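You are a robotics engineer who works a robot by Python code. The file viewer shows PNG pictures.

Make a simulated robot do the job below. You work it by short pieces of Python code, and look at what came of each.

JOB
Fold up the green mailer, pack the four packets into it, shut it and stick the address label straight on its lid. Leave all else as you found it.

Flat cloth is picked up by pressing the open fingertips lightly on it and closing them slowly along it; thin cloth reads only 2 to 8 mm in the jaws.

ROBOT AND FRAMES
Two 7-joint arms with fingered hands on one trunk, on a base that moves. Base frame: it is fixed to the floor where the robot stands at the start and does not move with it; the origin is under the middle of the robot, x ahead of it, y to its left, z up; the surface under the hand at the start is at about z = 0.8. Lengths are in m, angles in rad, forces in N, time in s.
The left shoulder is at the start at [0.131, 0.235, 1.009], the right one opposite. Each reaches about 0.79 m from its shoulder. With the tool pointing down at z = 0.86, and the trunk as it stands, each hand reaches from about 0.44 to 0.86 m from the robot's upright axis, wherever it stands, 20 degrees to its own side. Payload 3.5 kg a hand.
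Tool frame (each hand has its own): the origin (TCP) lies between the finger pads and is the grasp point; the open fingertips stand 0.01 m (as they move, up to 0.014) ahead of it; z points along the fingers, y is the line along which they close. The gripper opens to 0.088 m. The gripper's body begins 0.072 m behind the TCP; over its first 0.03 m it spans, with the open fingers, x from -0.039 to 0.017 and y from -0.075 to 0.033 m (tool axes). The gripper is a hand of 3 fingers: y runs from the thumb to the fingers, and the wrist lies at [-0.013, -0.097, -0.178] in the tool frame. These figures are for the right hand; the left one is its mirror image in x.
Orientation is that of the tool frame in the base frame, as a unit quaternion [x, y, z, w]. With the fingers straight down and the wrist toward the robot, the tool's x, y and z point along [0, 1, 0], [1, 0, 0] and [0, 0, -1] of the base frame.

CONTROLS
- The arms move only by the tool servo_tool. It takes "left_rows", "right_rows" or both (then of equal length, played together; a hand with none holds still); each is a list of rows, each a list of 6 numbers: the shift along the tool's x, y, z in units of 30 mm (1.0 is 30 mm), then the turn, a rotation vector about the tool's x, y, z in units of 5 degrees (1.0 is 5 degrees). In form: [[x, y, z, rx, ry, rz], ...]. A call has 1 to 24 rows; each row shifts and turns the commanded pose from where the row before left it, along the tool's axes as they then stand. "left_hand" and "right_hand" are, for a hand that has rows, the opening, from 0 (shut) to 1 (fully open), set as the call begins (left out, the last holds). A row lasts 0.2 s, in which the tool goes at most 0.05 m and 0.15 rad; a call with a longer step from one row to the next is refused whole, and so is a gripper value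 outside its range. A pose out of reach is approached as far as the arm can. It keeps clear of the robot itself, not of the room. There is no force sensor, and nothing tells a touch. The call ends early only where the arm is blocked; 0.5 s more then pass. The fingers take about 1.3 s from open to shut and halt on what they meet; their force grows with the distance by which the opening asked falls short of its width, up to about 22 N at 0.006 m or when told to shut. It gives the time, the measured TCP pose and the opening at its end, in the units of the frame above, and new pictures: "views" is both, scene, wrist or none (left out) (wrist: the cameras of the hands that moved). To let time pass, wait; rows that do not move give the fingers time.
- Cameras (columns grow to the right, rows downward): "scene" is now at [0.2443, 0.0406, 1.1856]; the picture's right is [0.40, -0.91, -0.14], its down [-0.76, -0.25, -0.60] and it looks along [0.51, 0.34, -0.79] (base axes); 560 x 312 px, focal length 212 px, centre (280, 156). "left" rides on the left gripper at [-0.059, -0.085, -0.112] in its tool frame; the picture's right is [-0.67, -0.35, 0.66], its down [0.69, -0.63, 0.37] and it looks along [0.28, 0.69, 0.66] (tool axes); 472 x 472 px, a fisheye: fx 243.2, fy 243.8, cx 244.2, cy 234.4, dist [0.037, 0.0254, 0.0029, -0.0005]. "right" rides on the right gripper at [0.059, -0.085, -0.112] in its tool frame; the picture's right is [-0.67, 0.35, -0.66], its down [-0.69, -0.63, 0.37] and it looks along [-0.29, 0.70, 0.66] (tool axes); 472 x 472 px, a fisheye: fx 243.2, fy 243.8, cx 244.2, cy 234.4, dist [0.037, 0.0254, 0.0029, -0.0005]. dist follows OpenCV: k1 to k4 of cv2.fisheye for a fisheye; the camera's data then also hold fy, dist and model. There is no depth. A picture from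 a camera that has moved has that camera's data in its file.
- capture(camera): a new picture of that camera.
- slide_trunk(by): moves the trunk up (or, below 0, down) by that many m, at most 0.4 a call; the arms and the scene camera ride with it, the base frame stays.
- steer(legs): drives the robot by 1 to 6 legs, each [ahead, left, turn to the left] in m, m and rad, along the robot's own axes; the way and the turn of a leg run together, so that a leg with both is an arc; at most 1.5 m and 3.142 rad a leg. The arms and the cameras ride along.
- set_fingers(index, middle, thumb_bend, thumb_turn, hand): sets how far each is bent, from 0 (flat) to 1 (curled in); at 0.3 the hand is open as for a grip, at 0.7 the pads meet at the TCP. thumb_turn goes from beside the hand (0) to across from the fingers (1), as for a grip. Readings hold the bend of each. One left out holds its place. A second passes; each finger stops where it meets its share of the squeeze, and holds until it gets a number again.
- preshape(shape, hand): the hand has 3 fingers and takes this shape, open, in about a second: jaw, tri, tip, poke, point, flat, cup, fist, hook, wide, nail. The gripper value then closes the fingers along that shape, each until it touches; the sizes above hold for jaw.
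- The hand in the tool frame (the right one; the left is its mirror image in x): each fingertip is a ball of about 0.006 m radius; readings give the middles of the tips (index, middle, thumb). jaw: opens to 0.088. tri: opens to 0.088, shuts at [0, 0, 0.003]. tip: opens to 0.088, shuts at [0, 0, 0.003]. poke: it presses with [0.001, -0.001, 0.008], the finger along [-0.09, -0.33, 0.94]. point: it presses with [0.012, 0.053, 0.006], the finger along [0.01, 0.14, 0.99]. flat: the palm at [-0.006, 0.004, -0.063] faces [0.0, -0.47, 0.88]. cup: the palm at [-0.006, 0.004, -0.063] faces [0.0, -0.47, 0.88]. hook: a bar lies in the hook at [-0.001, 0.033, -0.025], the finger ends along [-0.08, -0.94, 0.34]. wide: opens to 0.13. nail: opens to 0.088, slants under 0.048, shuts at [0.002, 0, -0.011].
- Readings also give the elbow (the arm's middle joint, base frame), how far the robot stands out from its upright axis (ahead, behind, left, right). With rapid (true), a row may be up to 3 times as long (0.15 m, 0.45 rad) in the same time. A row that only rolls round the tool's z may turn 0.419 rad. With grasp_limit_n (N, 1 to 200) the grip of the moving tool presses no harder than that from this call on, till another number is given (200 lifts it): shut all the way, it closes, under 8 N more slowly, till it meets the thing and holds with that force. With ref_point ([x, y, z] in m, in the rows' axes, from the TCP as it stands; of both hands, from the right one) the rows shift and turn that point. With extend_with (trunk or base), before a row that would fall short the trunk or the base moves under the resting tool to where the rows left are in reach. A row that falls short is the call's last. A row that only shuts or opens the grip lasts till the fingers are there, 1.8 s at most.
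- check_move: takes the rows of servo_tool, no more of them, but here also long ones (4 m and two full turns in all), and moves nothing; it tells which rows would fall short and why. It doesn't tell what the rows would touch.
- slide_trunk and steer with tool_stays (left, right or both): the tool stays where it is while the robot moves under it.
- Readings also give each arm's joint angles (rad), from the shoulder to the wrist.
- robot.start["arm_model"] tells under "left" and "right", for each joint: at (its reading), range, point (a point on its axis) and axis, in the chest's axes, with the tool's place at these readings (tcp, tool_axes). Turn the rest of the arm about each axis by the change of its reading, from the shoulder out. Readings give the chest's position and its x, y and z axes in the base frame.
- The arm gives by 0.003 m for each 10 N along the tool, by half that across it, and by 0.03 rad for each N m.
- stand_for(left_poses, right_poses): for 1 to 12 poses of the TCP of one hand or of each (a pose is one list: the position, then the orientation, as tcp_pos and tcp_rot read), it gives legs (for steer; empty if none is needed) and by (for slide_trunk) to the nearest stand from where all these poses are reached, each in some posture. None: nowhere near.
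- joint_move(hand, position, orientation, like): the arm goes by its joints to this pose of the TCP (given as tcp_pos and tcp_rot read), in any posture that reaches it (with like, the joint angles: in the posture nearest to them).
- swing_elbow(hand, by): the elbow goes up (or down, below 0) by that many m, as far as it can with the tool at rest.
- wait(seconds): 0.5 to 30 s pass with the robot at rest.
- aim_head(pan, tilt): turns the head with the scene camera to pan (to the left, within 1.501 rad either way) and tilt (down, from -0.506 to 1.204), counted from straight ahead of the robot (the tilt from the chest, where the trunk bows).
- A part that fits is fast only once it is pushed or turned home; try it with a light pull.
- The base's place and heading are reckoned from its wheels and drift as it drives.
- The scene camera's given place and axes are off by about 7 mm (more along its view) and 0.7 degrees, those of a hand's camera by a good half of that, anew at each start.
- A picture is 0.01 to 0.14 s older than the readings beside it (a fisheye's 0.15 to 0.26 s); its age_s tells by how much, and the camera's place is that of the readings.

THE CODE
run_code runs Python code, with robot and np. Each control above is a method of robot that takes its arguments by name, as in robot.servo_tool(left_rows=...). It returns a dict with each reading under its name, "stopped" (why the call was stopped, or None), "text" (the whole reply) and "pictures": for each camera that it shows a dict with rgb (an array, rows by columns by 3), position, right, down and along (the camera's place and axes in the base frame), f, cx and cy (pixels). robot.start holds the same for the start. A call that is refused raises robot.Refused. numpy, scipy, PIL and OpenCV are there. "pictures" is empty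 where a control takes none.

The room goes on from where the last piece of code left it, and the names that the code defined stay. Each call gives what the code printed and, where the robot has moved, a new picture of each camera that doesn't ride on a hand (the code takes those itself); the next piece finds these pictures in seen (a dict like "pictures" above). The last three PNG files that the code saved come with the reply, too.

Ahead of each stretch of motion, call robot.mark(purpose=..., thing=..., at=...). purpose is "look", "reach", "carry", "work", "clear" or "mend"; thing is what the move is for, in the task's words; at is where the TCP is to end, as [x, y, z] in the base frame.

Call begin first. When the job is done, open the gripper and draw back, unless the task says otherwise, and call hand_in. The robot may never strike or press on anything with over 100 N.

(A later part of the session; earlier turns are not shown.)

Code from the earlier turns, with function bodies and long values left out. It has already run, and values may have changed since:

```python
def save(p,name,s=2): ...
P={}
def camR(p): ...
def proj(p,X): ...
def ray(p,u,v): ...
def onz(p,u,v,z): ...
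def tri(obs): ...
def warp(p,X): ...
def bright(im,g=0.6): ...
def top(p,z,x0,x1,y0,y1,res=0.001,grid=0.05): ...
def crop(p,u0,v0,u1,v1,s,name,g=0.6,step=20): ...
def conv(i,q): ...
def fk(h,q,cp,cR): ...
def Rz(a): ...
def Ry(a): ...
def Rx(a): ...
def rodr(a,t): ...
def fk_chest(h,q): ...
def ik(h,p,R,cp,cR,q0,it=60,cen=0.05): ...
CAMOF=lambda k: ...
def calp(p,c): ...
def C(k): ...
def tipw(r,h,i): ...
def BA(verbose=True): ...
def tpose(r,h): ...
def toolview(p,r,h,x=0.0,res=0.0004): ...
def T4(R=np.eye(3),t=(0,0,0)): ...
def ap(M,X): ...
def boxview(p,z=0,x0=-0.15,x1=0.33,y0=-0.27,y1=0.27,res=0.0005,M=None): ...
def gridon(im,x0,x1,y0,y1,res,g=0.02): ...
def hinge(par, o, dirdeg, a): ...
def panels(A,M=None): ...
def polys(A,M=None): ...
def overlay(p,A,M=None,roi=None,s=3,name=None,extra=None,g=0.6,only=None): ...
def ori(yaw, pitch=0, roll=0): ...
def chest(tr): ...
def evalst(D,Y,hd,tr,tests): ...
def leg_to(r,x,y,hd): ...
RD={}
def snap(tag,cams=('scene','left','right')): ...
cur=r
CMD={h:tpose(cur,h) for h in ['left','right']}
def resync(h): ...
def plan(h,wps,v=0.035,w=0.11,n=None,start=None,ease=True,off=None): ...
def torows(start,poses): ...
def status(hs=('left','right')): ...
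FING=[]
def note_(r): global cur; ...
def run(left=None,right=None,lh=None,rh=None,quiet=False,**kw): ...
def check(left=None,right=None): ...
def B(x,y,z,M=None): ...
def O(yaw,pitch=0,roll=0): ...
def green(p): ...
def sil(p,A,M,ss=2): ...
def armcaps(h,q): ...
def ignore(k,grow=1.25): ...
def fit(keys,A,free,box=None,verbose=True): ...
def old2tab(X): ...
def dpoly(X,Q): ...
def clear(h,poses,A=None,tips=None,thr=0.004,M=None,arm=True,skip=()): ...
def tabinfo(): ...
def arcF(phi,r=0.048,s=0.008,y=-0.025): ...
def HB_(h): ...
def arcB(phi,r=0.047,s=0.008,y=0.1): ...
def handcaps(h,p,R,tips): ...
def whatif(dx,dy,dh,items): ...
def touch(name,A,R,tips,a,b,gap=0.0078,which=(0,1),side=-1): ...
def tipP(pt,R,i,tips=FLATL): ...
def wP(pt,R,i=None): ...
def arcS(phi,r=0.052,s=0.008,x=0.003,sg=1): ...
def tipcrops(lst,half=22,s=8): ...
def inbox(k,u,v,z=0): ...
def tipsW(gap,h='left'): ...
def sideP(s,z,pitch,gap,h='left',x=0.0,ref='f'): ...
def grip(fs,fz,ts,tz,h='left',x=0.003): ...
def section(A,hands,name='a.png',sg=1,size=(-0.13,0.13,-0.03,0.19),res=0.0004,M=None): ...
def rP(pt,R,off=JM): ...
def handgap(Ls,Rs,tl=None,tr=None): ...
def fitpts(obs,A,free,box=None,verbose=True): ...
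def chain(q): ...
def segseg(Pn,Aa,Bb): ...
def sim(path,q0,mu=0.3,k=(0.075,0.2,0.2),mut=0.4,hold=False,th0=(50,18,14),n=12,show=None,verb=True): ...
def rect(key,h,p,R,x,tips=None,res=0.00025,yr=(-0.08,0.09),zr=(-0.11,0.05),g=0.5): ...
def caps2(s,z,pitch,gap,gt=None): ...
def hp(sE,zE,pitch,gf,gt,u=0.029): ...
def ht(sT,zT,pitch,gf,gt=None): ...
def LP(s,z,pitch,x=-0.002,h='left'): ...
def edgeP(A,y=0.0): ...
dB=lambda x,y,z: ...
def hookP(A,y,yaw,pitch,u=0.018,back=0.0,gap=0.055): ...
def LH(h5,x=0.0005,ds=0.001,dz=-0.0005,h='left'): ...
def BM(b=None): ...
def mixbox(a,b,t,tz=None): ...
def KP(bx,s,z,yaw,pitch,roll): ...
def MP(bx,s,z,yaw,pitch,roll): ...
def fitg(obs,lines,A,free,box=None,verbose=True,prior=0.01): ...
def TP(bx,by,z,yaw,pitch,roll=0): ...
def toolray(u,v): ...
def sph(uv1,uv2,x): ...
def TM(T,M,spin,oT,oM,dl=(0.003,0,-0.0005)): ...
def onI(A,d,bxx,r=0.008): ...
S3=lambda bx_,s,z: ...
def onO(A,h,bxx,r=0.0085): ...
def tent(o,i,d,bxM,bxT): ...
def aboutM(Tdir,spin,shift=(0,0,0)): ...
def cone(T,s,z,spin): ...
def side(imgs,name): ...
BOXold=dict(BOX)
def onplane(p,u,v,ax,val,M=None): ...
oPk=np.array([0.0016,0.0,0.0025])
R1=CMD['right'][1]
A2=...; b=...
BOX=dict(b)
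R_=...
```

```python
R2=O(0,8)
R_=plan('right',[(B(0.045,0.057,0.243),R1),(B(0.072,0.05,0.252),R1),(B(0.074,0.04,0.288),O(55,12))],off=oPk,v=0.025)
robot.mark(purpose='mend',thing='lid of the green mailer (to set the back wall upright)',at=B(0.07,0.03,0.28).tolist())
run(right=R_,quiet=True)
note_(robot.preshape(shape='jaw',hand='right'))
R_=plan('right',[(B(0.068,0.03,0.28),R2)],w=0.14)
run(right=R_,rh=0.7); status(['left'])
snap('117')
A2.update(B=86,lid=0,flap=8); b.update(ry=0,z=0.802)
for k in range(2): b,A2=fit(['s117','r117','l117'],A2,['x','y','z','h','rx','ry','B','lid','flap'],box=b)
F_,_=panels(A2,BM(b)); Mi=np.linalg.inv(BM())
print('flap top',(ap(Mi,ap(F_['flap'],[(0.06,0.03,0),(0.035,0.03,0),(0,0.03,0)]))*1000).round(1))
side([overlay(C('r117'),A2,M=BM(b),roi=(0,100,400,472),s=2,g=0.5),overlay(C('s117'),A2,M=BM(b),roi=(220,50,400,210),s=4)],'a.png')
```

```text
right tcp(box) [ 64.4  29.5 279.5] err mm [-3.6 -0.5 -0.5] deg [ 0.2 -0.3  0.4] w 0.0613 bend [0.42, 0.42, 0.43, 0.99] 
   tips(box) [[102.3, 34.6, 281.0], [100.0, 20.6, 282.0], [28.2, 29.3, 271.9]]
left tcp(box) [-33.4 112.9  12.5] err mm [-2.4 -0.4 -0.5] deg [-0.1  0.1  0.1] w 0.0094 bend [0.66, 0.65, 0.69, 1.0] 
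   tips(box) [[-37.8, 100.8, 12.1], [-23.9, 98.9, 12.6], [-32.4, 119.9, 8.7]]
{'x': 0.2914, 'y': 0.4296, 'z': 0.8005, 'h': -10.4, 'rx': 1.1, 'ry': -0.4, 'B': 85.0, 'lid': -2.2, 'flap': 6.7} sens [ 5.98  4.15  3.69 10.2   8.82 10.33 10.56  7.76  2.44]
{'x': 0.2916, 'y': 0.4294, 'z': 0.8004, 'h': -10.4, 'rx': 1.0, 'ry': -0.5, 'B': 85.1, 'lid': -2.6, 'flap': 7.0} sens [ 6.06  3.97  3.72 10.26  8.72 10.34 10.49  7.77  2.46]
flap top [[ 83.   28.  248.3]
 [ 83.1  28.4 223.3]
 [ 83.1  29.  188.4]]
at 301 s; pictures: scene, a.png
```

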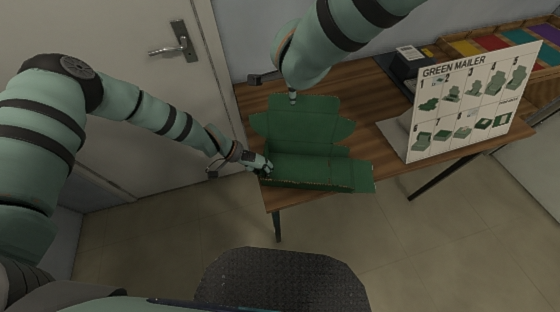

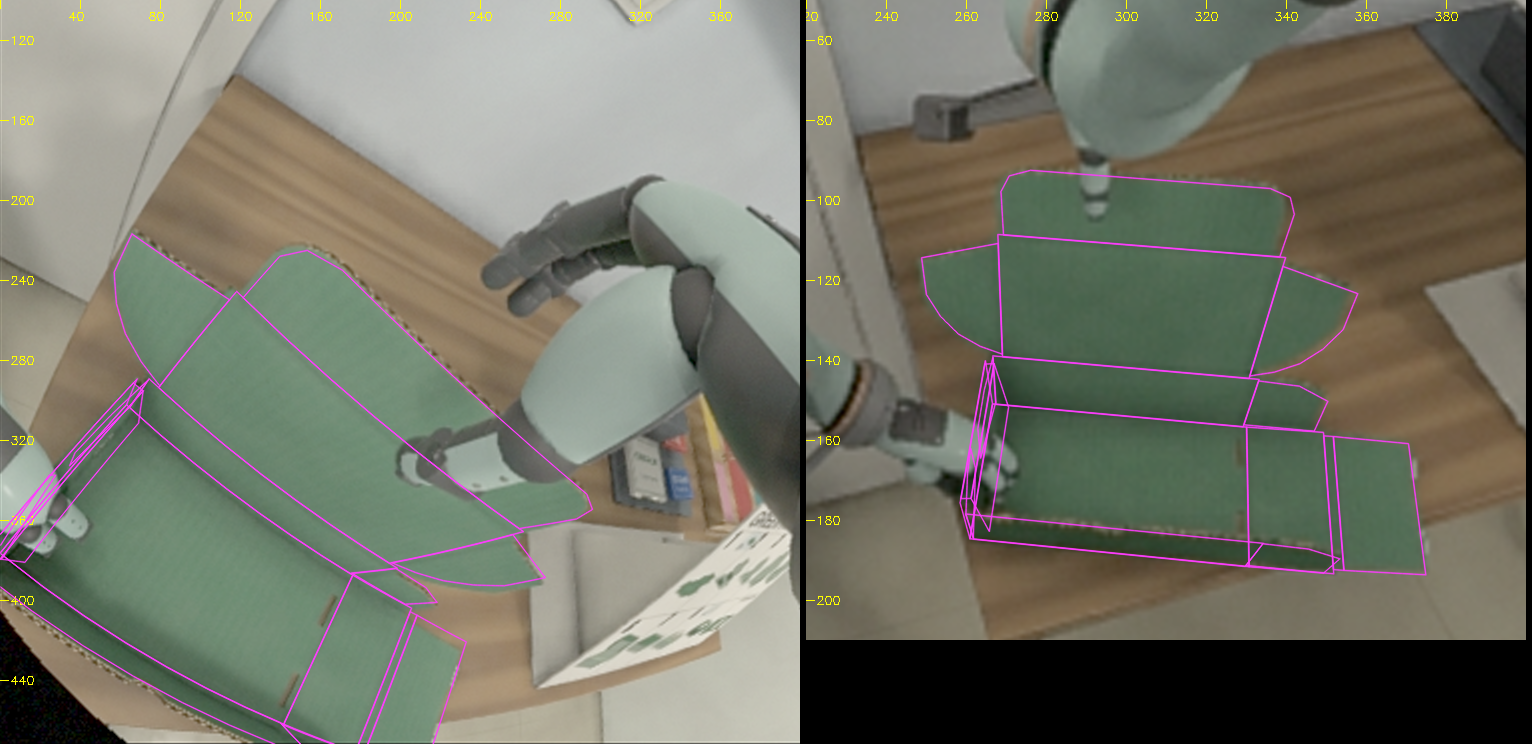

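```python
R2=O(0,4)
R_=plan('right',[(B(0.084,0.03,0.25),R2),(B(0.086,0.03,0.198),R2)],v=0.025)
clear('right',R_,None)
robot.mark(purpose='reach',thing='lid of the green mailer (to set the back wall upright)',at=R_[-1][0].tolist())
run(right=R_,rh=0.45,quiet=True)
run(right=[CMD['right']],rh=0.0,grasp_limit_n=200)
R_=plan('right',[(B(0.100,0.03,0.1945),R2),(B(0.103,0.03,0.1875),R2)],v=0.005)
robot.mark(purpose='work',thing='back wall of the green mailer',at=R_[-1][0].tolist())
run(right=R_); status(['left'])
snap('118')
A2.update(B=88,lid=-14,flap=14)
for k in range(1): b,A2=fit(['s118','r118','l118'],A2,['x','y','z','h','rx','ry','B','lid','flap'],box=b)
side([overlay(C('r118'),A2,M=BM(b),roi=(0,100,400,472),s=2,g=0.5),overlay(C('s118'),A2,M=BM(b),roi=(220,50,400,210),s=4)],'a.png')
```

```text
right n 5 joint margin 0.34 ikerr 0.0000 {}
right tcp(box) [ 83.6  30.7 198.9] err mm [-2.4  0.7  0.9] deg [-0.2 -0.1  0.3] w 0.0002 bend [0.71, 0.71, 0.69, 1.0] 
   tips(box) [[86.3, 37.8, 196.0], [86.3, 21.8, 196.3], [76.6, 31.5, 196.2]]
right tcp(box) [101.9  29.6 195.1] err mm [-1.1 -0.4  7.6] deg [-0.1 -0.3  0.2] w 0.0002 bend [0.7, 0.71, 0.68, 1.0] 
   tips(box) [[104.9, 36.0, 191.1], [105.2, 21.3, 192.0], [95.2, 29.2, 192.3]]
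left tcp(box) [-33.6 112.7  12.5] err mm [-2.7 -0.6 -0.5] deg [0.1 0.2 0.1] w 0.0103 bend [0.65, 0.65, 0.68, 1.0] 
   tips(box) [[-38.1, 100.5, 12.1], [-24.6, 100.8, 13.9], [-33.6, 119.0, 9.5]]
{'x': 0.2936, 'y': 0.4277, 'z': 0.8001, 'h': -9.3, 'rx': 0.8, 'ry': -0.6, 'B': 84.6, 'lid': -9.2, 'flap': 7.1} sens [ 6.72  6.01  5.1  13.95 12.77 10.94 12.07  8.21  2.25]
at 306 s; pictures: scene, a.png
```

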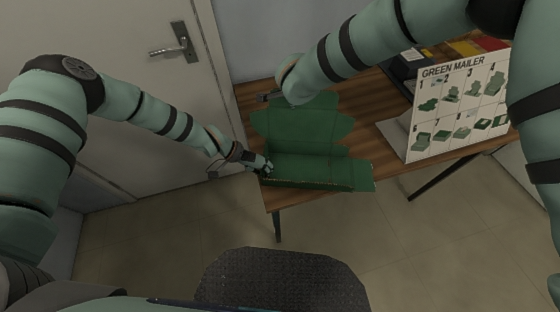

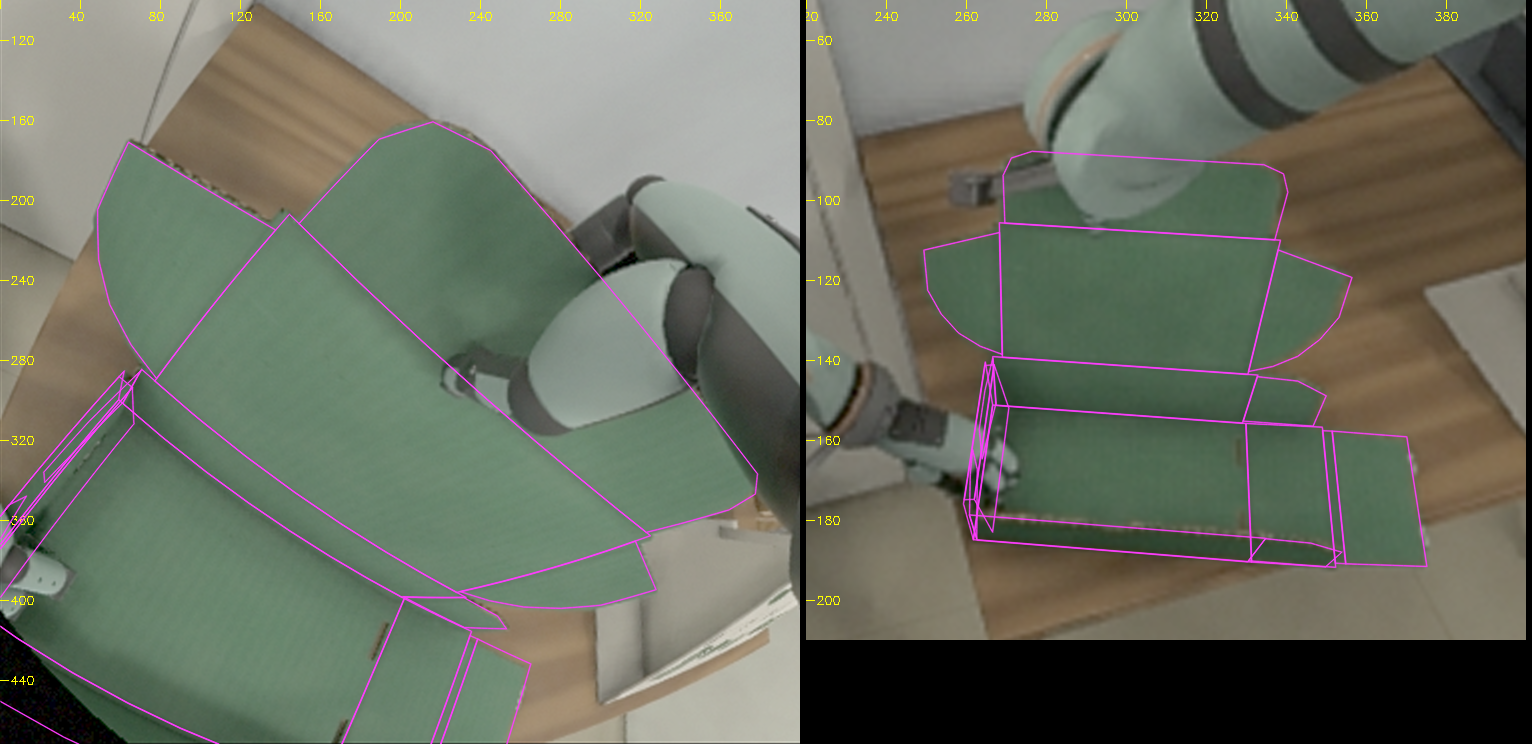

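```python
robot.mark(purpose='work',thing='back wall of the green mailer',at=CMD['left'][0].tolist())
run(left=[CMD['left']]*3,lh=0.16,grasp_limit_n=200); status(['right'])
snap('119')
for k in range(1): b,A2=fit(['s119','r119','l119'],A2,['x','y','z','h','rx','ry','B','lid','flap'],box=b)
side([crop(C('r119'),0,260,130,400,6,None,g=0.45),crop(C('l119'),80,120,330,380,3,None,g=0.45)],'a.png')
```

```text
left tcp(box) [-34.  112.3  12.8] err mm [-3.  -1.  -0.2] deg [-0.1  0.1  0.1] w 0.0202 bend [0.59, 0.59, 0.65, 1.0] 
   tips(box) [[-37.3, 94.0, 13.0], [-24.6, 94.0, 14.6], [-34.1, 122.7, 9.0]]
right tcp(box) [101.8  29.6 195.1] err mm [-1.2 -0.4  7.6] deg [ 0.  -0.2  0.2] w 0.0002 bend [0.7, 0.71, 0.68, 1.0] 
   tips(box) [[104.8, 34.6, 191.9], [105.1, 21.2, 192.0], [94.8, 30.5, 193.1]]
{'x': 0.2938, 'y': 0.4276, 'z': 0.8007, 'h': -9.3, 'rx': 0.8, 'ry': -0.2, 'B': 85.7, 'lid': -10.3, 'flap': 7.6} sens [ 6.85  6.08  5.05 13.99 12.88 10.87 12.04  8.1   2.16]
at 308 s; pictures: scene, a.png
```

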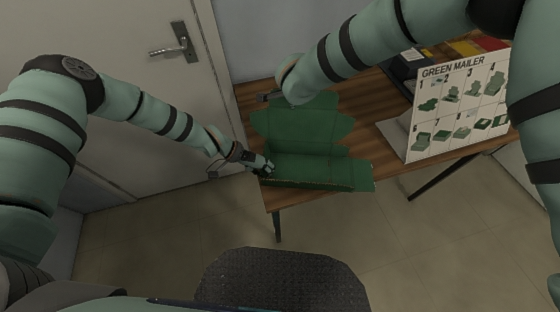

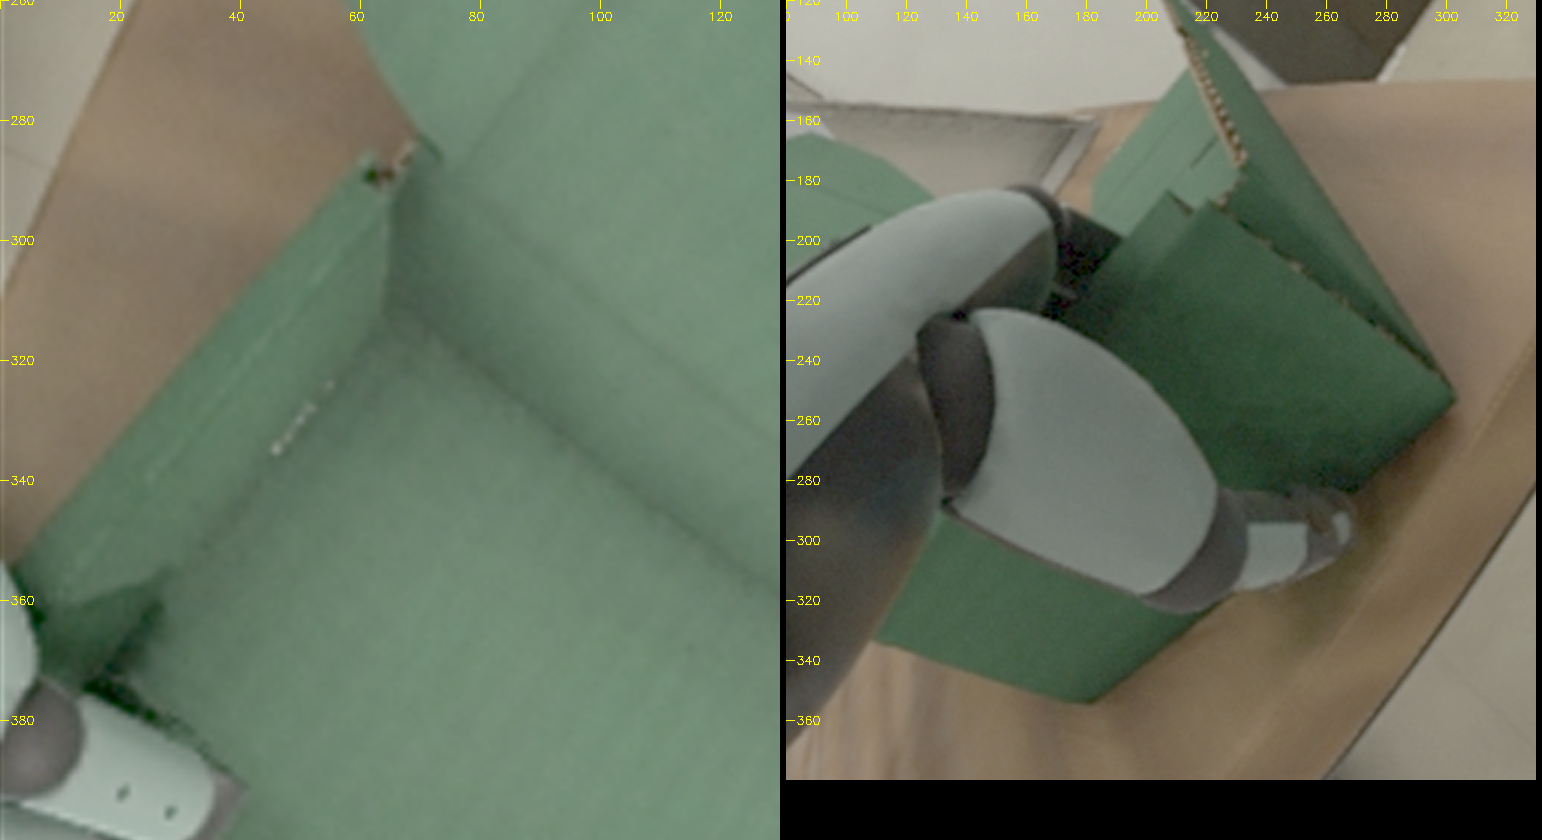

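```python
R_=plan('right',[(B(0.101,0.03,0.1825),R2)],n=3)
robot.mark(purpose='work',thing='back wall of the green mailer',at=R_[-1][0].tolist())
run(right=R_+R_[-1:]); status(['left'])
snap('120')
A2.update(B=90,lid=-15)
for k in range(2): b,A2=fit(['s120','r120','l120'],A2,['x','y','z','h','rx','ry','B','lid','flap'],box=b)
side([crop(C('r120'),0,260,130,400,6,None,g=0.45),crop(C('l120'),80,120,330,380,3,None,g=0.45)],'a.png')
```

```text
right tcp(box) [100.1  29.6 194. ] err mm [-0.9 -0.4 11.5] deg [-0.  -0.5  0.2] w 0.0002 bend [0.7, 0.71, 0.68, 1.0] 
   tips(box) [[103.3, 34.5, 190.9], [102.5, 25.3, 191.4], [93.2, 30.6, 192.4]]
left tcp(box) [-34.2 112.2  13.7] err mm [-3.3 -1.1  0.7] deg [-0.1  0.1  0. ] w 0.0192 bend [0.6, 0.6, 0.65, 1.0] 
   tips(box) [[-37.7, 94.7, 14.2], [-24.0, 95.5, 14.7], [-34.3, 122.5, 9.9]]
{'x': 0.2936, 'y': 0.4265, 'z': 0.8001, 'h': -9.3, 'rx': 0.7, 'ry': -0.2, 'B': 87.2, 'lid': -11.9, 'flap': 7.8} sens [ 6.46  6.06  4.97 13.65 12.63 10.52 11.89  7.82  1.96]
{'x': 0.2935, 'y': 0.4267, 'z': 0.8001, 'h': -9.3, 'rx': 0.8, 'ry': -0.1, 'B': 87.1, 'lid': -11.6, 'flap': 7.7} sens [ 6.74  6.03  5.04 13.68 12.68 10.61 11.77  7.79  2.22]
at 309 s; pictures: scene, a.png
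```

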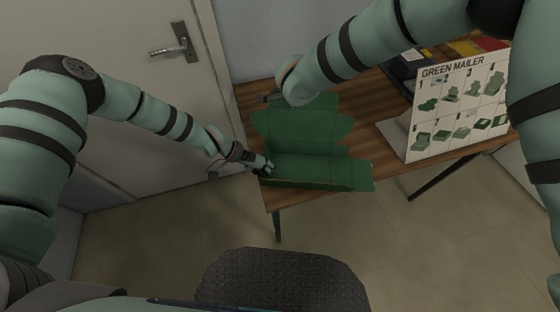

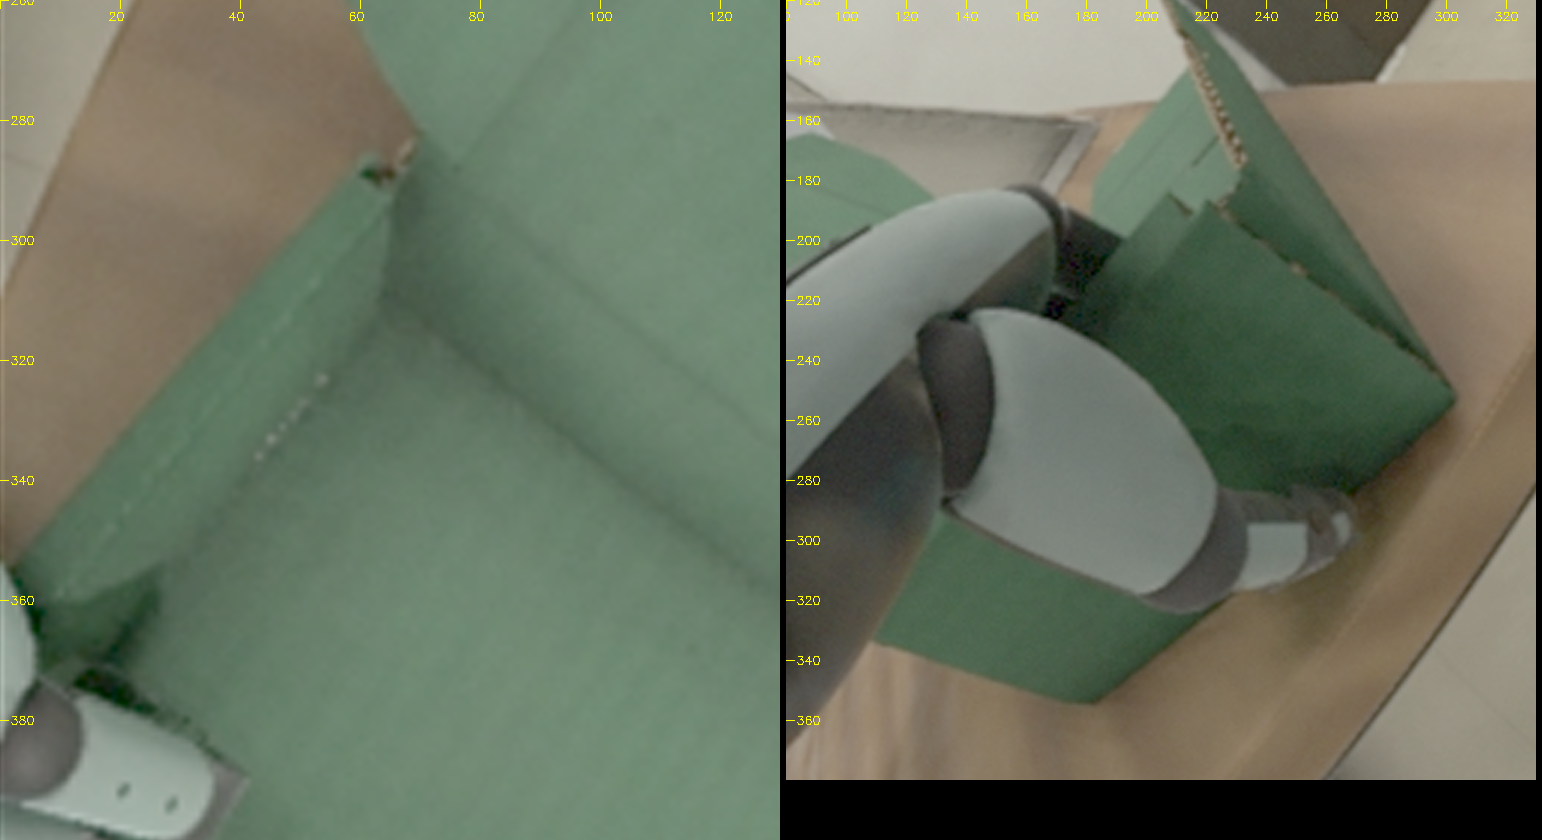

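```python
side([crop(C('r88'),30,250,130,350,5,None,g=0.45,step=10),crop(C('r92'),30,250,130,350,5,None,g=0.45,step=10),crop(C('r94'),30,250,130,350,5,None,g=0.45,step=10)],'a.png')
side([crop(C('r117'),40,265,100,325,8,None,g=0.45,step=10),crop(C('r118'),40,260,100,320,8,None,g=0.45,step=10),crop(C('r120'),40,260,100,320,8,None,g=0.45,step=10)],'b.png')
side([crop(C('s94'),310,120,385,200,9,None,g=0.4,step=10),crop(C('s120'),310,120,385,200,9,None,g=0.4,step=10)],'c.png')
```

```text
at 309 s; pictures: a.png, b.png, c.png
```

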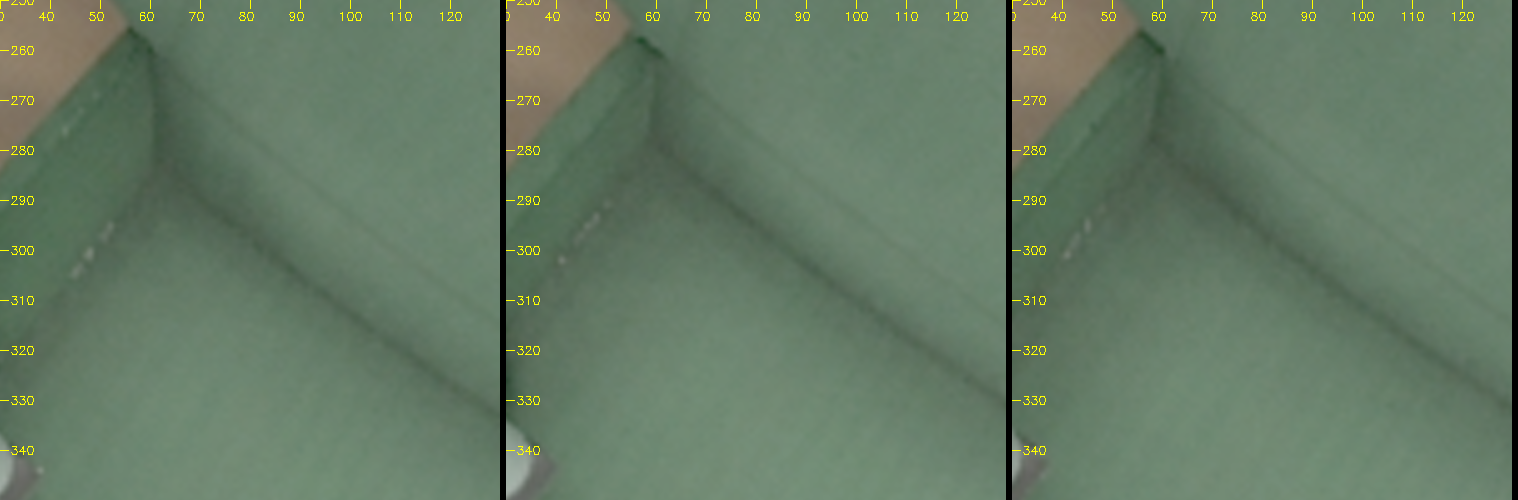

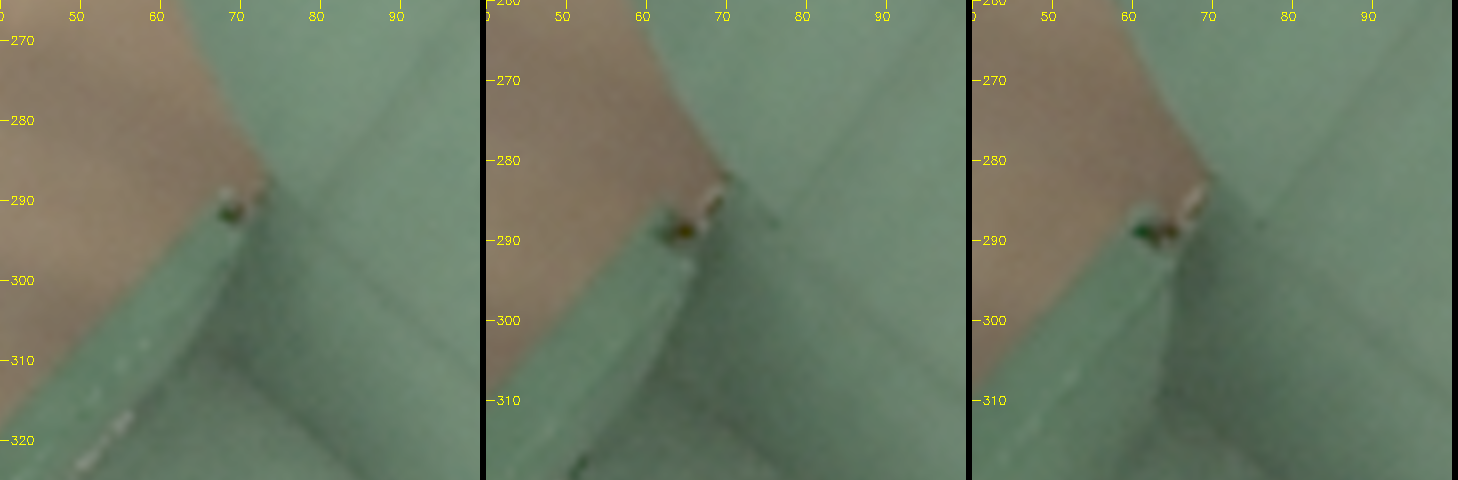

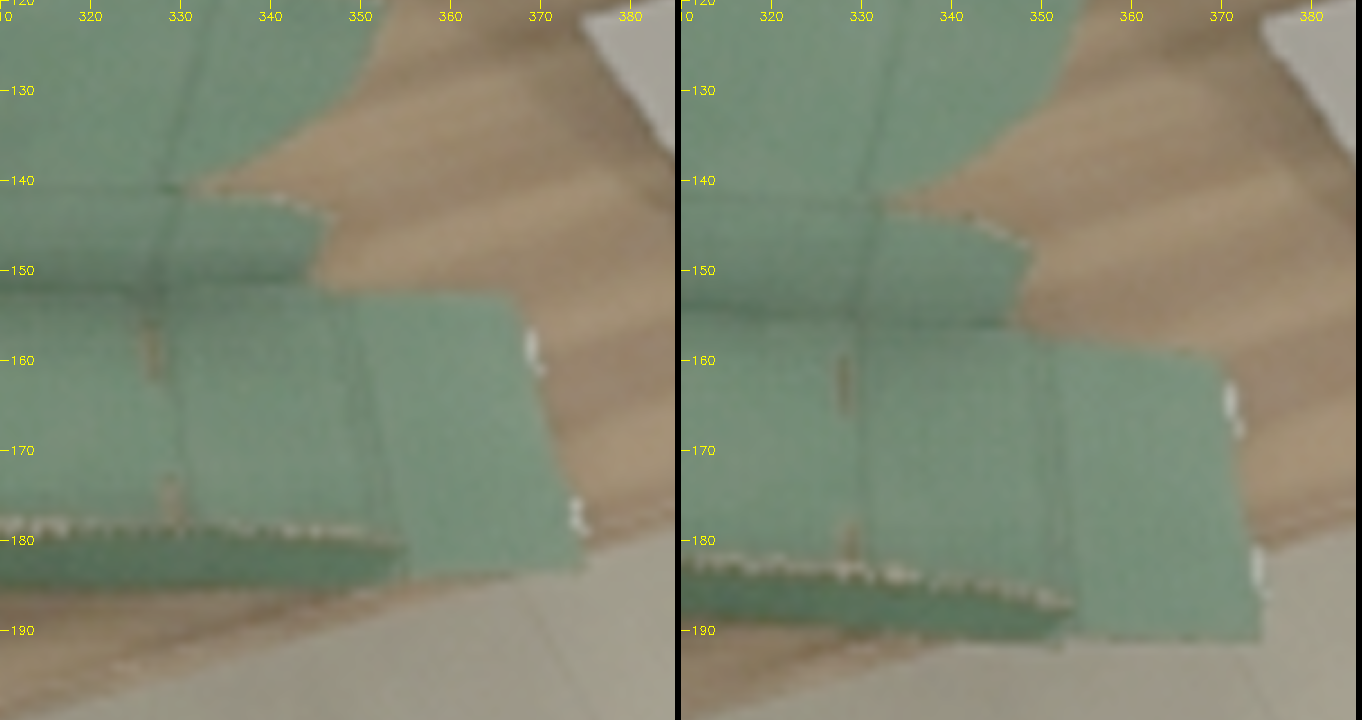

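```python
BOX=dict(b); BOX.update(z=0.802,rx=0,ry=0)
pl,Rl=CMD['left']; pr,Rr_=CMD['right']
L_=plan('left',[(pl+dB(0,0,0.016),Rl),(pl+dB(0,-0.005,0.017),Rl)],n=9)
R_=plan('right',[(pr+dB(0.012,0,-0.004),Rr_)],n=9)
robot.mark(purpose='work',thing='back wall of the green mailer',at=L_[-1][0].tolist())
run(left=L_,right=R_,lh=0.11)
snap('121')
A2.update(B=90,lid=-19)
for k in range(2): b,A2=fit(['s121','r121','l121'],A2,['x','y','z','h','rx','ry','B','lid','flap','oL'],box=b)
side([crop(C('r121'),0,250,130,400,6,None,g=0.45),crop(C('l121'),80,120,330,400,3,None,g=0.45)],'a.png')
```

```text
left tcp(box) [-33.8 106.8  31.3] err mm [-2.9 -0.6  1.3] deg [-0.1  0.2  0.1] w 0.0143 bend [0.61, 0.61, 0.67, 1.0] 
   tips(box) [[-38.3, 90.0, 31.2], [-23.8, 91.0, 30.8], [-35.0, 116.8, 25.9]]
right tcp(box) [112.2  29.4 189.9] err mm [-0.3  1.2 11.4] deg [-0.  -0.5  0.2] w 0.0002 bend [0.7, 0.7, 0.69, 1.0] 
   tips(box) [[115.3, 34.5, 185.7], [117.1, 24.7, 185.5], [106.1, 30.6, 189.0]]
{'x': 0.2918, 'y': 0.4277, 'z': 0.8112, 'h': -8.7, 'rx': 0.6, 'ry': 9.1, 'B': 84.5, 'lid': -1.4, 'flap': 10.1, 'oL': 88.7} sens [ 6.64  6.76  5.84 14.91 15.17 10.6  11.32  7.75  1.99  3.72]
{'x': 0.2918, 'y': 0.4277, 'z': 0.8112, 'h': -8.7, 'rx': 0.7, 'ry': 9.0, 'B': 84.4, 'lid': -1.2, 'flap': 9.8, 'oL': 88.6} sens [ 6.72  6.77  5.9  14.81 15.14 10.7  11.27  7.83  1.88  3.57]
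at 312 s; pictures: scene, a.png
```

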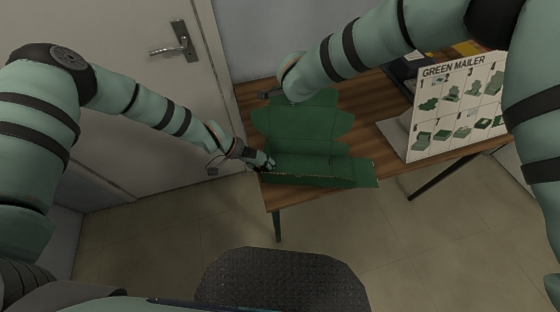

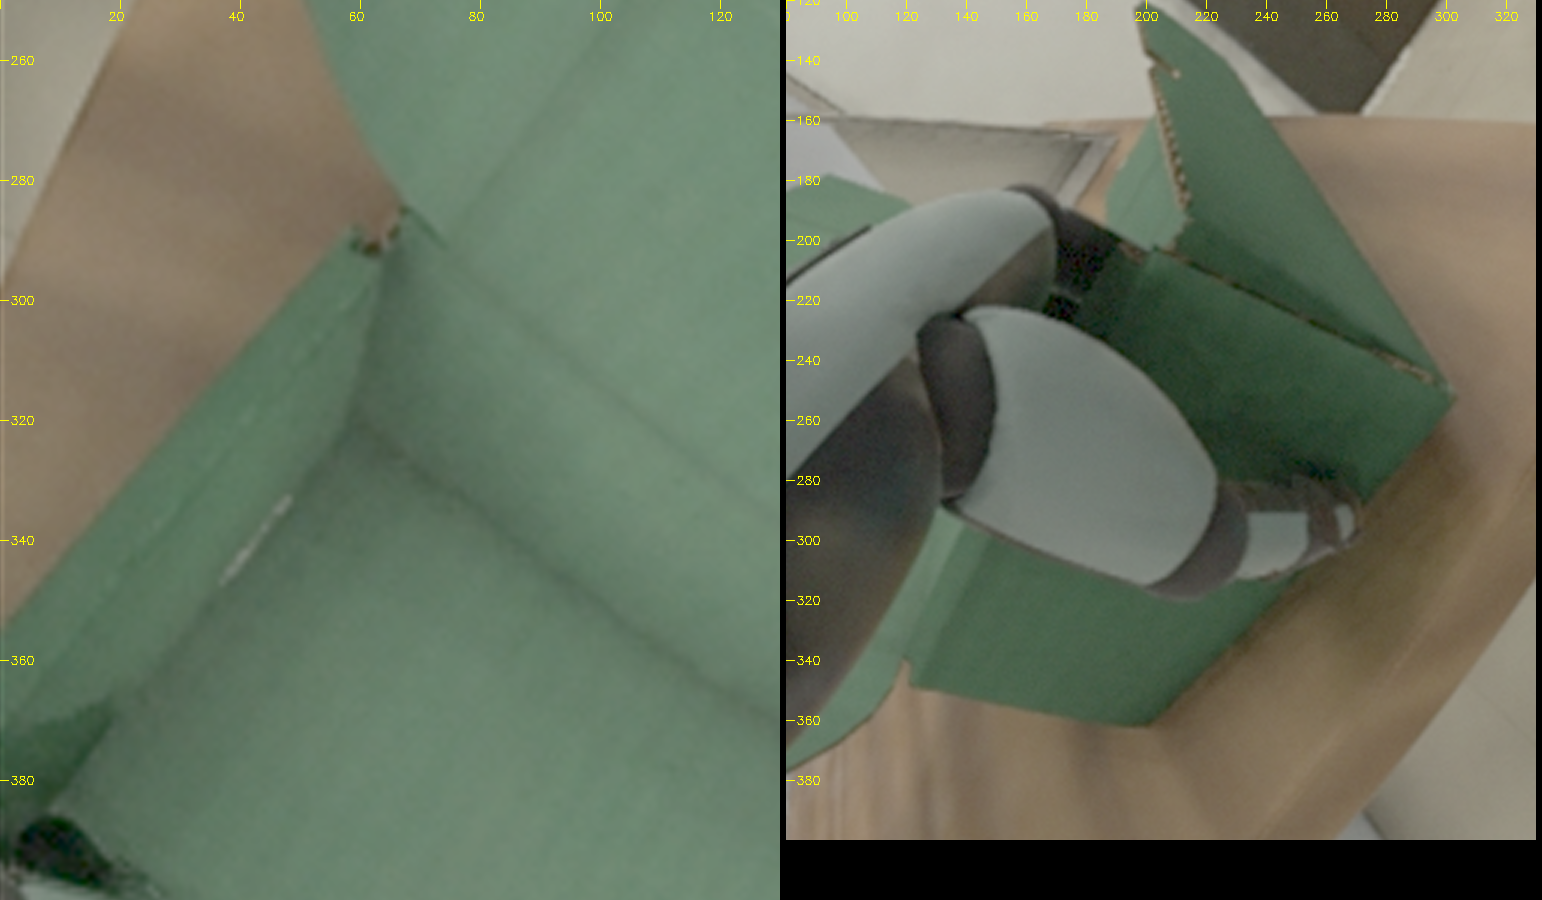

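```python
pl,Rl=CMD['left']; pr,Rr_=CMD['right']
print(ap(np.linalg.inv(BM()),pr))
L_=plan('left',[(pl+dB(0,0.004,-0.017),Rl)],n=5)
R_=plan('right',[(pr+dB(0.009,0,-0.0035),Rr_)],n=8)
robot.mark(purpose='mend',thing='back wall of the green mailer',at=L_[-1][0].tolist())
run(left=L_,right=R_,lh=0.18)
snap('122')
A2.update(B=89,lid=-23); b.update(ry=0,z=0.801)
for k in range(2): b,A2=fit(['s122','r122','l122'],A2,['x','y','z','h','rx','ry','B','lid','flap','oL'],box=b)
side([crop(C('r122'),0,250,130,400,6,None,g=0.45),crop(C('l122'),80,120,330,400,3,None,g=0.45)],'a.png')
```

```text
[0.11253265 0.0282227  0.1785    ]
left tcp(box) [-33.6 111.3  12.1] err mm [-2.7  0.  -0.9] deg [-0.1  0.1  0. ] w 0.0233 bend [0.57, 0.57, 0.63, 1.0] 
   tips(box) [[-38.0, 91.1, 13.3], [-24.1, 90.4, 13.5], [-34.0, 126.4, 6.3]]
right tcp(box) [120.   27.9 186.2] err mm [-1.5 -0.3 11.2] deg [ 0.  -0.2  0.2] w 0.0002 bend [0.7, 0.7, 0.69, 1.0] 
   tips(box) [[123.0, 33.0, 182.0], [124.8, 23.2, 181.7], [113.8, 29.2, 185.3]]
{'x': 0.2909, 'y': 0.4275, 'z': 0.8014, 'h': -8.8, 'rx': 0.6, 'ry': -0.5, 'B': 83.7, 'lid': -19.5, 'flap': 18.6, 'oL': 88.7} sens [ 6.83  6.27  5.03 15.19 12.67 10.36 11.1   6.99  2.02  3.2 ]
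{'x': 0.2909, 'y': 0.4275, 'z': 0.8014, 'h': -8.8, 'rx': 0.6, 'ry': -0.5, 'B': 83.7, 'lid': -19.6, 'flap': 18.7, 'oL': 88.7} sens [ 6.99  6.31  5.07 15.22 12.74 10.32 11.04  7.06  2.21  3.21]
at 314 s; pictures: scene, a.png
```

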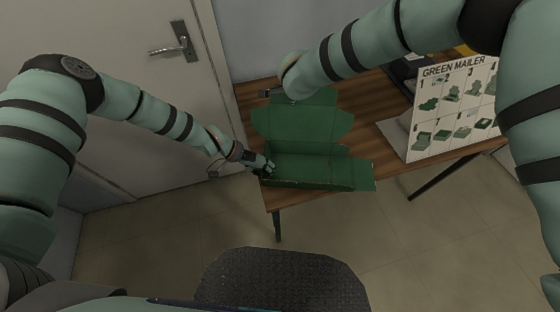

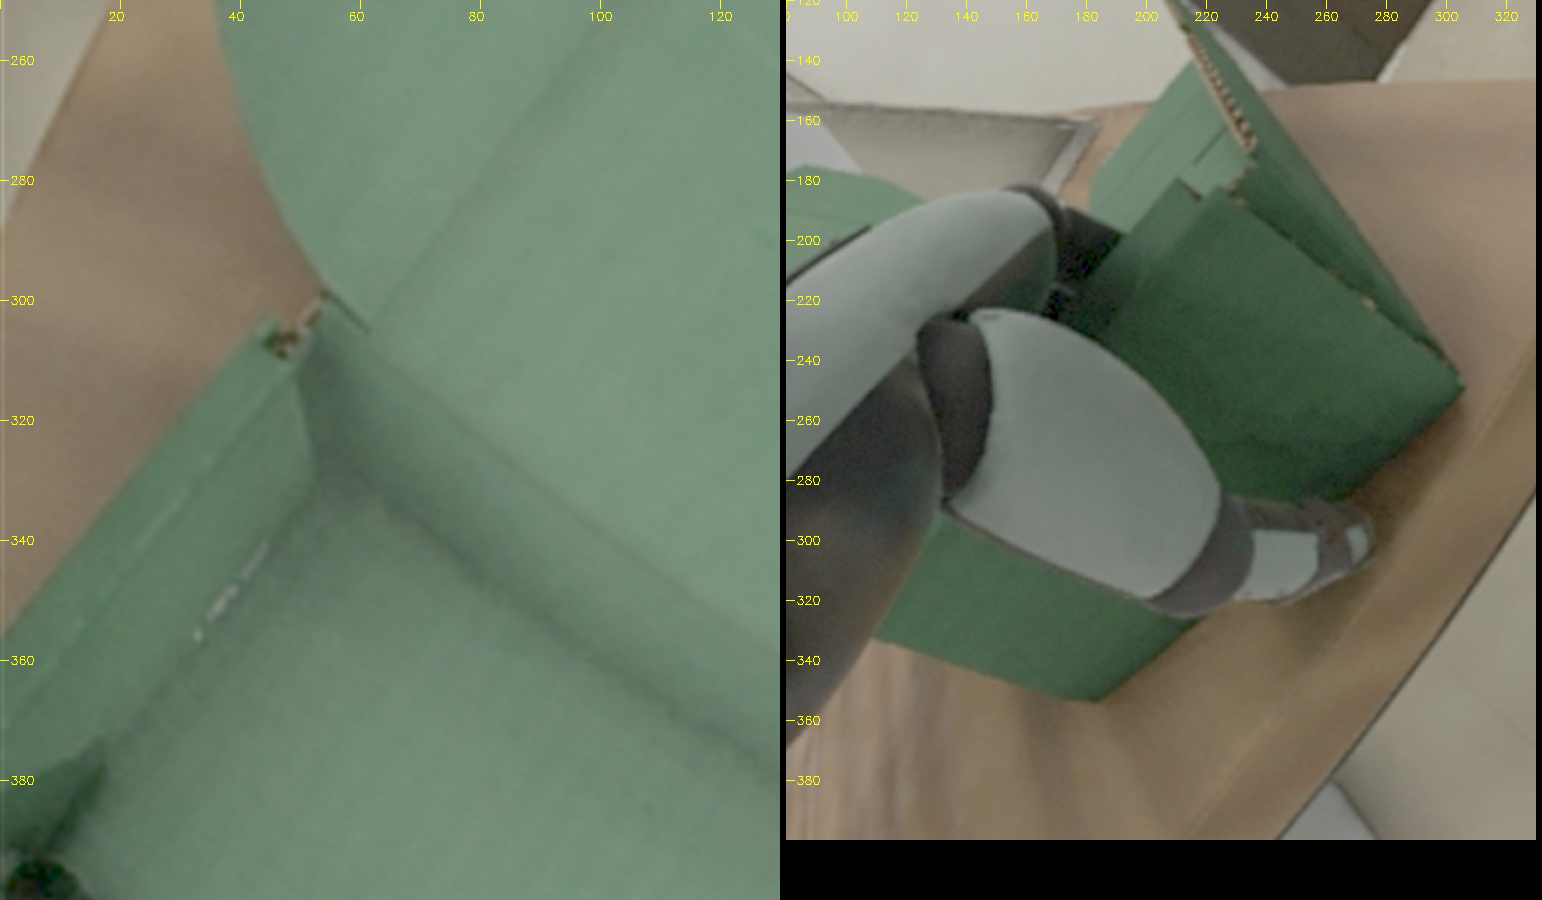

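```python
BOX=dict(b); BOX.update(z=0.802,rx=0,ry=0); status()
R2=CMD['right'][1]
R_=plan('right',[(B(0.10,0.028,0.1895),R2),(B(0.075,0.028,0.193),R2),(B(0.054,0.028,0.1925),R2)],n=10)
RL=O(-90,-3)
L_=plan('left',[(B(-0.028,0.1135,0.013),RL)],n=10)
print(handgap(L_,R_,cur['left_fingertips'],cur['right_fingertips'])); clear('left',L_,None)
robot.mark(purpose='work',thing='back wall of the green mailer',at=R_[-1][0].tolist())
run(left=L_,right=R_,quiet=True)
run(left=[CMD['left']]*4,lh=0.0,grasp_limit_n=14); status(['right'])
snap('123')
A2.update(B=89,lid=6,flap=5)
for k in range(2): b,A2=fit(['s123','r123','l123'],A2,['x','y','z','h','rx','ry','B','lid','flap','oL'],box=b)
side([crop(C('r123'),0,230,160,400,5,None,g=0.45),crop(C('l123'),80,120,330,400,3,None,g=0.45)],'a.png')
```

```text
left tcp(box) [-29.9 111.3  12.1] err mm [-2.7  0.  -0.9] deg [-0.1  0.1  0. ] w 0.0233 bend [0.57, 0.57, 0.63, 1.0] 
   tips(box) [[-34.5, 91.1, 13.3], [-20.6, 90.3, 13.5], [-30.2, 126.3, 6.3]]
right tcp(box) [122.9  26.4 186.2] err mm [-1.5 -0.3 11.2] deg [ 0.  -0.2  0.2] w 0.0002 bend [0.7, 0.7, 0.69, 1.0] 
   tips(box) [[126.0, 31.5, 182.0], [127.7, 21.7, 181.7], [116.8, 27.7, 185.3]]
hand gap (np.float64(0.099), 9, 'wrist', 'cam')
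None
left n 10 joint margin 0.26 ikerr 0.0000 {'table/tip2': (np.float64(2.6), 0)}
left tcp(box) [-31.1 114.4  13.1] err mm [-3.1  0.9  0.1] deg [-0.2 -0.2 -0.2] w 0.0096 bend [0.62, 0.62, 0.72, 1.0] 
   tips(box) [[-36.3, 100.6, 9.2], [-21.8, 99.8, 9.7], [-31.9, 116.6, 12.3]]
right tcp(box) [ 51.6  27.3 196.3] err mm [-2.4 -0.7  3.8] deg [-0.1 -0.4  0.2] w 0.0002 bend [0.7, 0.71, 0.68, 1.0] 
   tips(box) [[54.2, 32.0, 193.1], [55.4, 21.4, 194.2], [44.3, 27.7, 194.0]]
{'x': 0.2908, 'y': 0.427, 'z': 0.7988, 'h': -8.8, 'rx': 0.4, 'ry': -0.8, 'B': 85.4, 'lid': 12.2, 'flap': 0.5, 'oL': 88.8} sens [ 8.05  5.76  5.44 13.51 13.1  12.97 14.21 10.91  3.66  3.24]
{'x': 0.2907, 'y': 0.4271, 'z': 0.7989, 'h': -8.8, 'rx': 0.4, 'ry': -0.8, 'B': 85.4, 'lid': 12.2, 'flap': 0.7, 'oL': 88.9} sens [ 8.09  5.73  5.47 13.42 13.25 13.06 14.26 10.96  3.66  3.28]
at 319 s; pictures: scene, a.png
```

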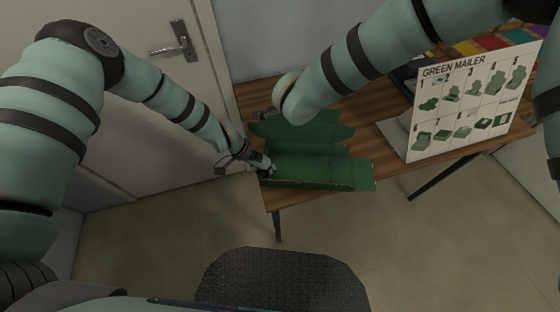

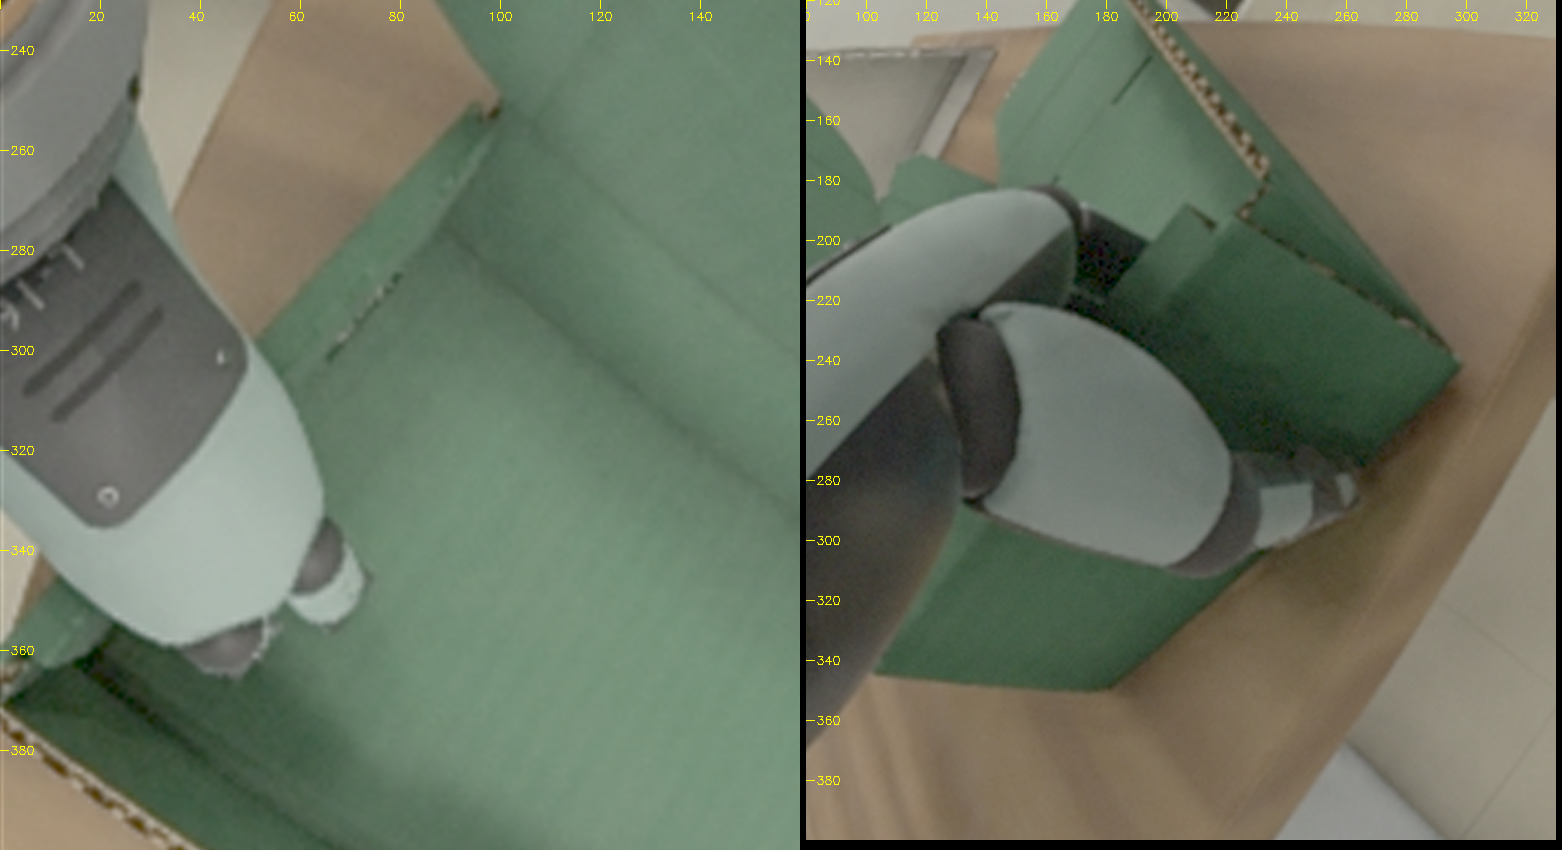

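```python
for pit in (-10,-14,-18):
    L_=plan('left',[(B(-0.028,0.109,0.0115),O(-90,pit))],n=5,off=(0,0.005,0.002))
    clear('left',L_,A2); check(left=L_); print(handgap(L_,[CMD['right']]*5,cur['left_fingertips'],cur['right_fingertips']))
print(cur['left_joint angles'],cur['left_fingertips'])
print(ap(np.linalg.inv(BM()),CMD['left'][0]+CMD['left'][1]@np.array((0,0.005,0.002))))
crop(C('l123'),100,170,280,350,6,'a.png',g=0.4)
```

```text
left n 5 joint margin 0.10 ikerr 0.0000 {'base/tip0': (np.float64(2.6), 4), 'base/tip1': (np.float64(2.9), 4), 'eFL/tbase': (np.float64(-2.5), 4), 'eFL/tip2': (np.float64(-3.4), 0), 'oL/tbase': (np.float64(-2.5), 4), 'oL/tip2': (np.float64(-2.4), 0), 'sL/tbase': (np.float64(-2.5), 4), 'iL/tip0': (np.float64(-5.4), 0), 'iL/tip1': (np.float64(-5.4), 4)}
left every row is in reach
left fingertips at the last pose, as now bent (base frame): [[0.27, 0.532, 0.811], [0.284, 0.529, 0.811], [0.278, 0.547, 0.816]]
hand gap (np.float64(0.075), 4, 'wrist', 'cam')
None
left n 5 joint margin 0.04 ikerr 0.0000 {'base/tip0': (np.float64(2.0), 4), 'base/tip1': (np.float64(2.2), 4), 'eFL/tbase': (np.float64(-5.9), 4), 'eFL/tip2': (np.float64(-3.4), 4), 'oL/tbase': (np.float64(-6.2), 4), 'oL/tip2': (np.float64(-2.5), 4), 'sL/tbase': (np.float64(-6.2), 4), 'iL/tip0': (np.float64(-5.4), 0), 'iL/tip1': (np.float64(-5.5), 4), 'iL/tbase': (np.float64(1.3), 4), 'table/tip0': (np.float64(4.0), 4)}
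left every row is in reach
left fingertips at the last pose, as now bent (base frame): [[0.27, 0.533, 0.811], [0.284, 0.529, 0.81], [0.278, 0.547, 0.817]]
hand gap (np.float64(0.063), 4, 'wrist', 'cam')
None
left n 5 joint margin 0.02 ikerr 0.0253 {'base/tip0': (np.float64(1.4), 4), 'base/tip1': (np.float64(1.6), 4), 'eFL/tbase': (np.float64(-9.1), 4), 'eFL/tip2': (np.float64(-3.6), 4), 'oL/tbase': (np.float64(-9.6), 4), 'oL/tip2': (np.float64(-2.7), 4), 'sL/tbase': (np.float64(-9.6), 4), 'iL/tip0': (np.float64(-5.4), 0), 'iL/tip1': (np.float64(-5.6), 4), 'table/tip0': (np.float64(3.4), 4), 'iL/tbase': (np.float64(-2.5), 4), 'table/tip1': (np.float64(3.6), 4)}
left every row is in reach
left fingertips at the last pose, as now bent (base frame): [[0.27, 0.533, 0.81], [0.284, 0.53, 0.81], [0.278, 0.547, 0.817]]
hand gap (np.float64(0.052), 4, 'wrist', 'cam')
None
[1.677, 0.602, -2.403, 1.644, 0.627, 0.237, 0.674] [[-0.0052, 0.014, 0.0032], [0.0093, 0.0148, 0.0027], [-0.0008, -0.0021, 0.0009]]
[-0.028       0.10861152  0.01074106]
at 319 s; pictures: scene, a.png
```

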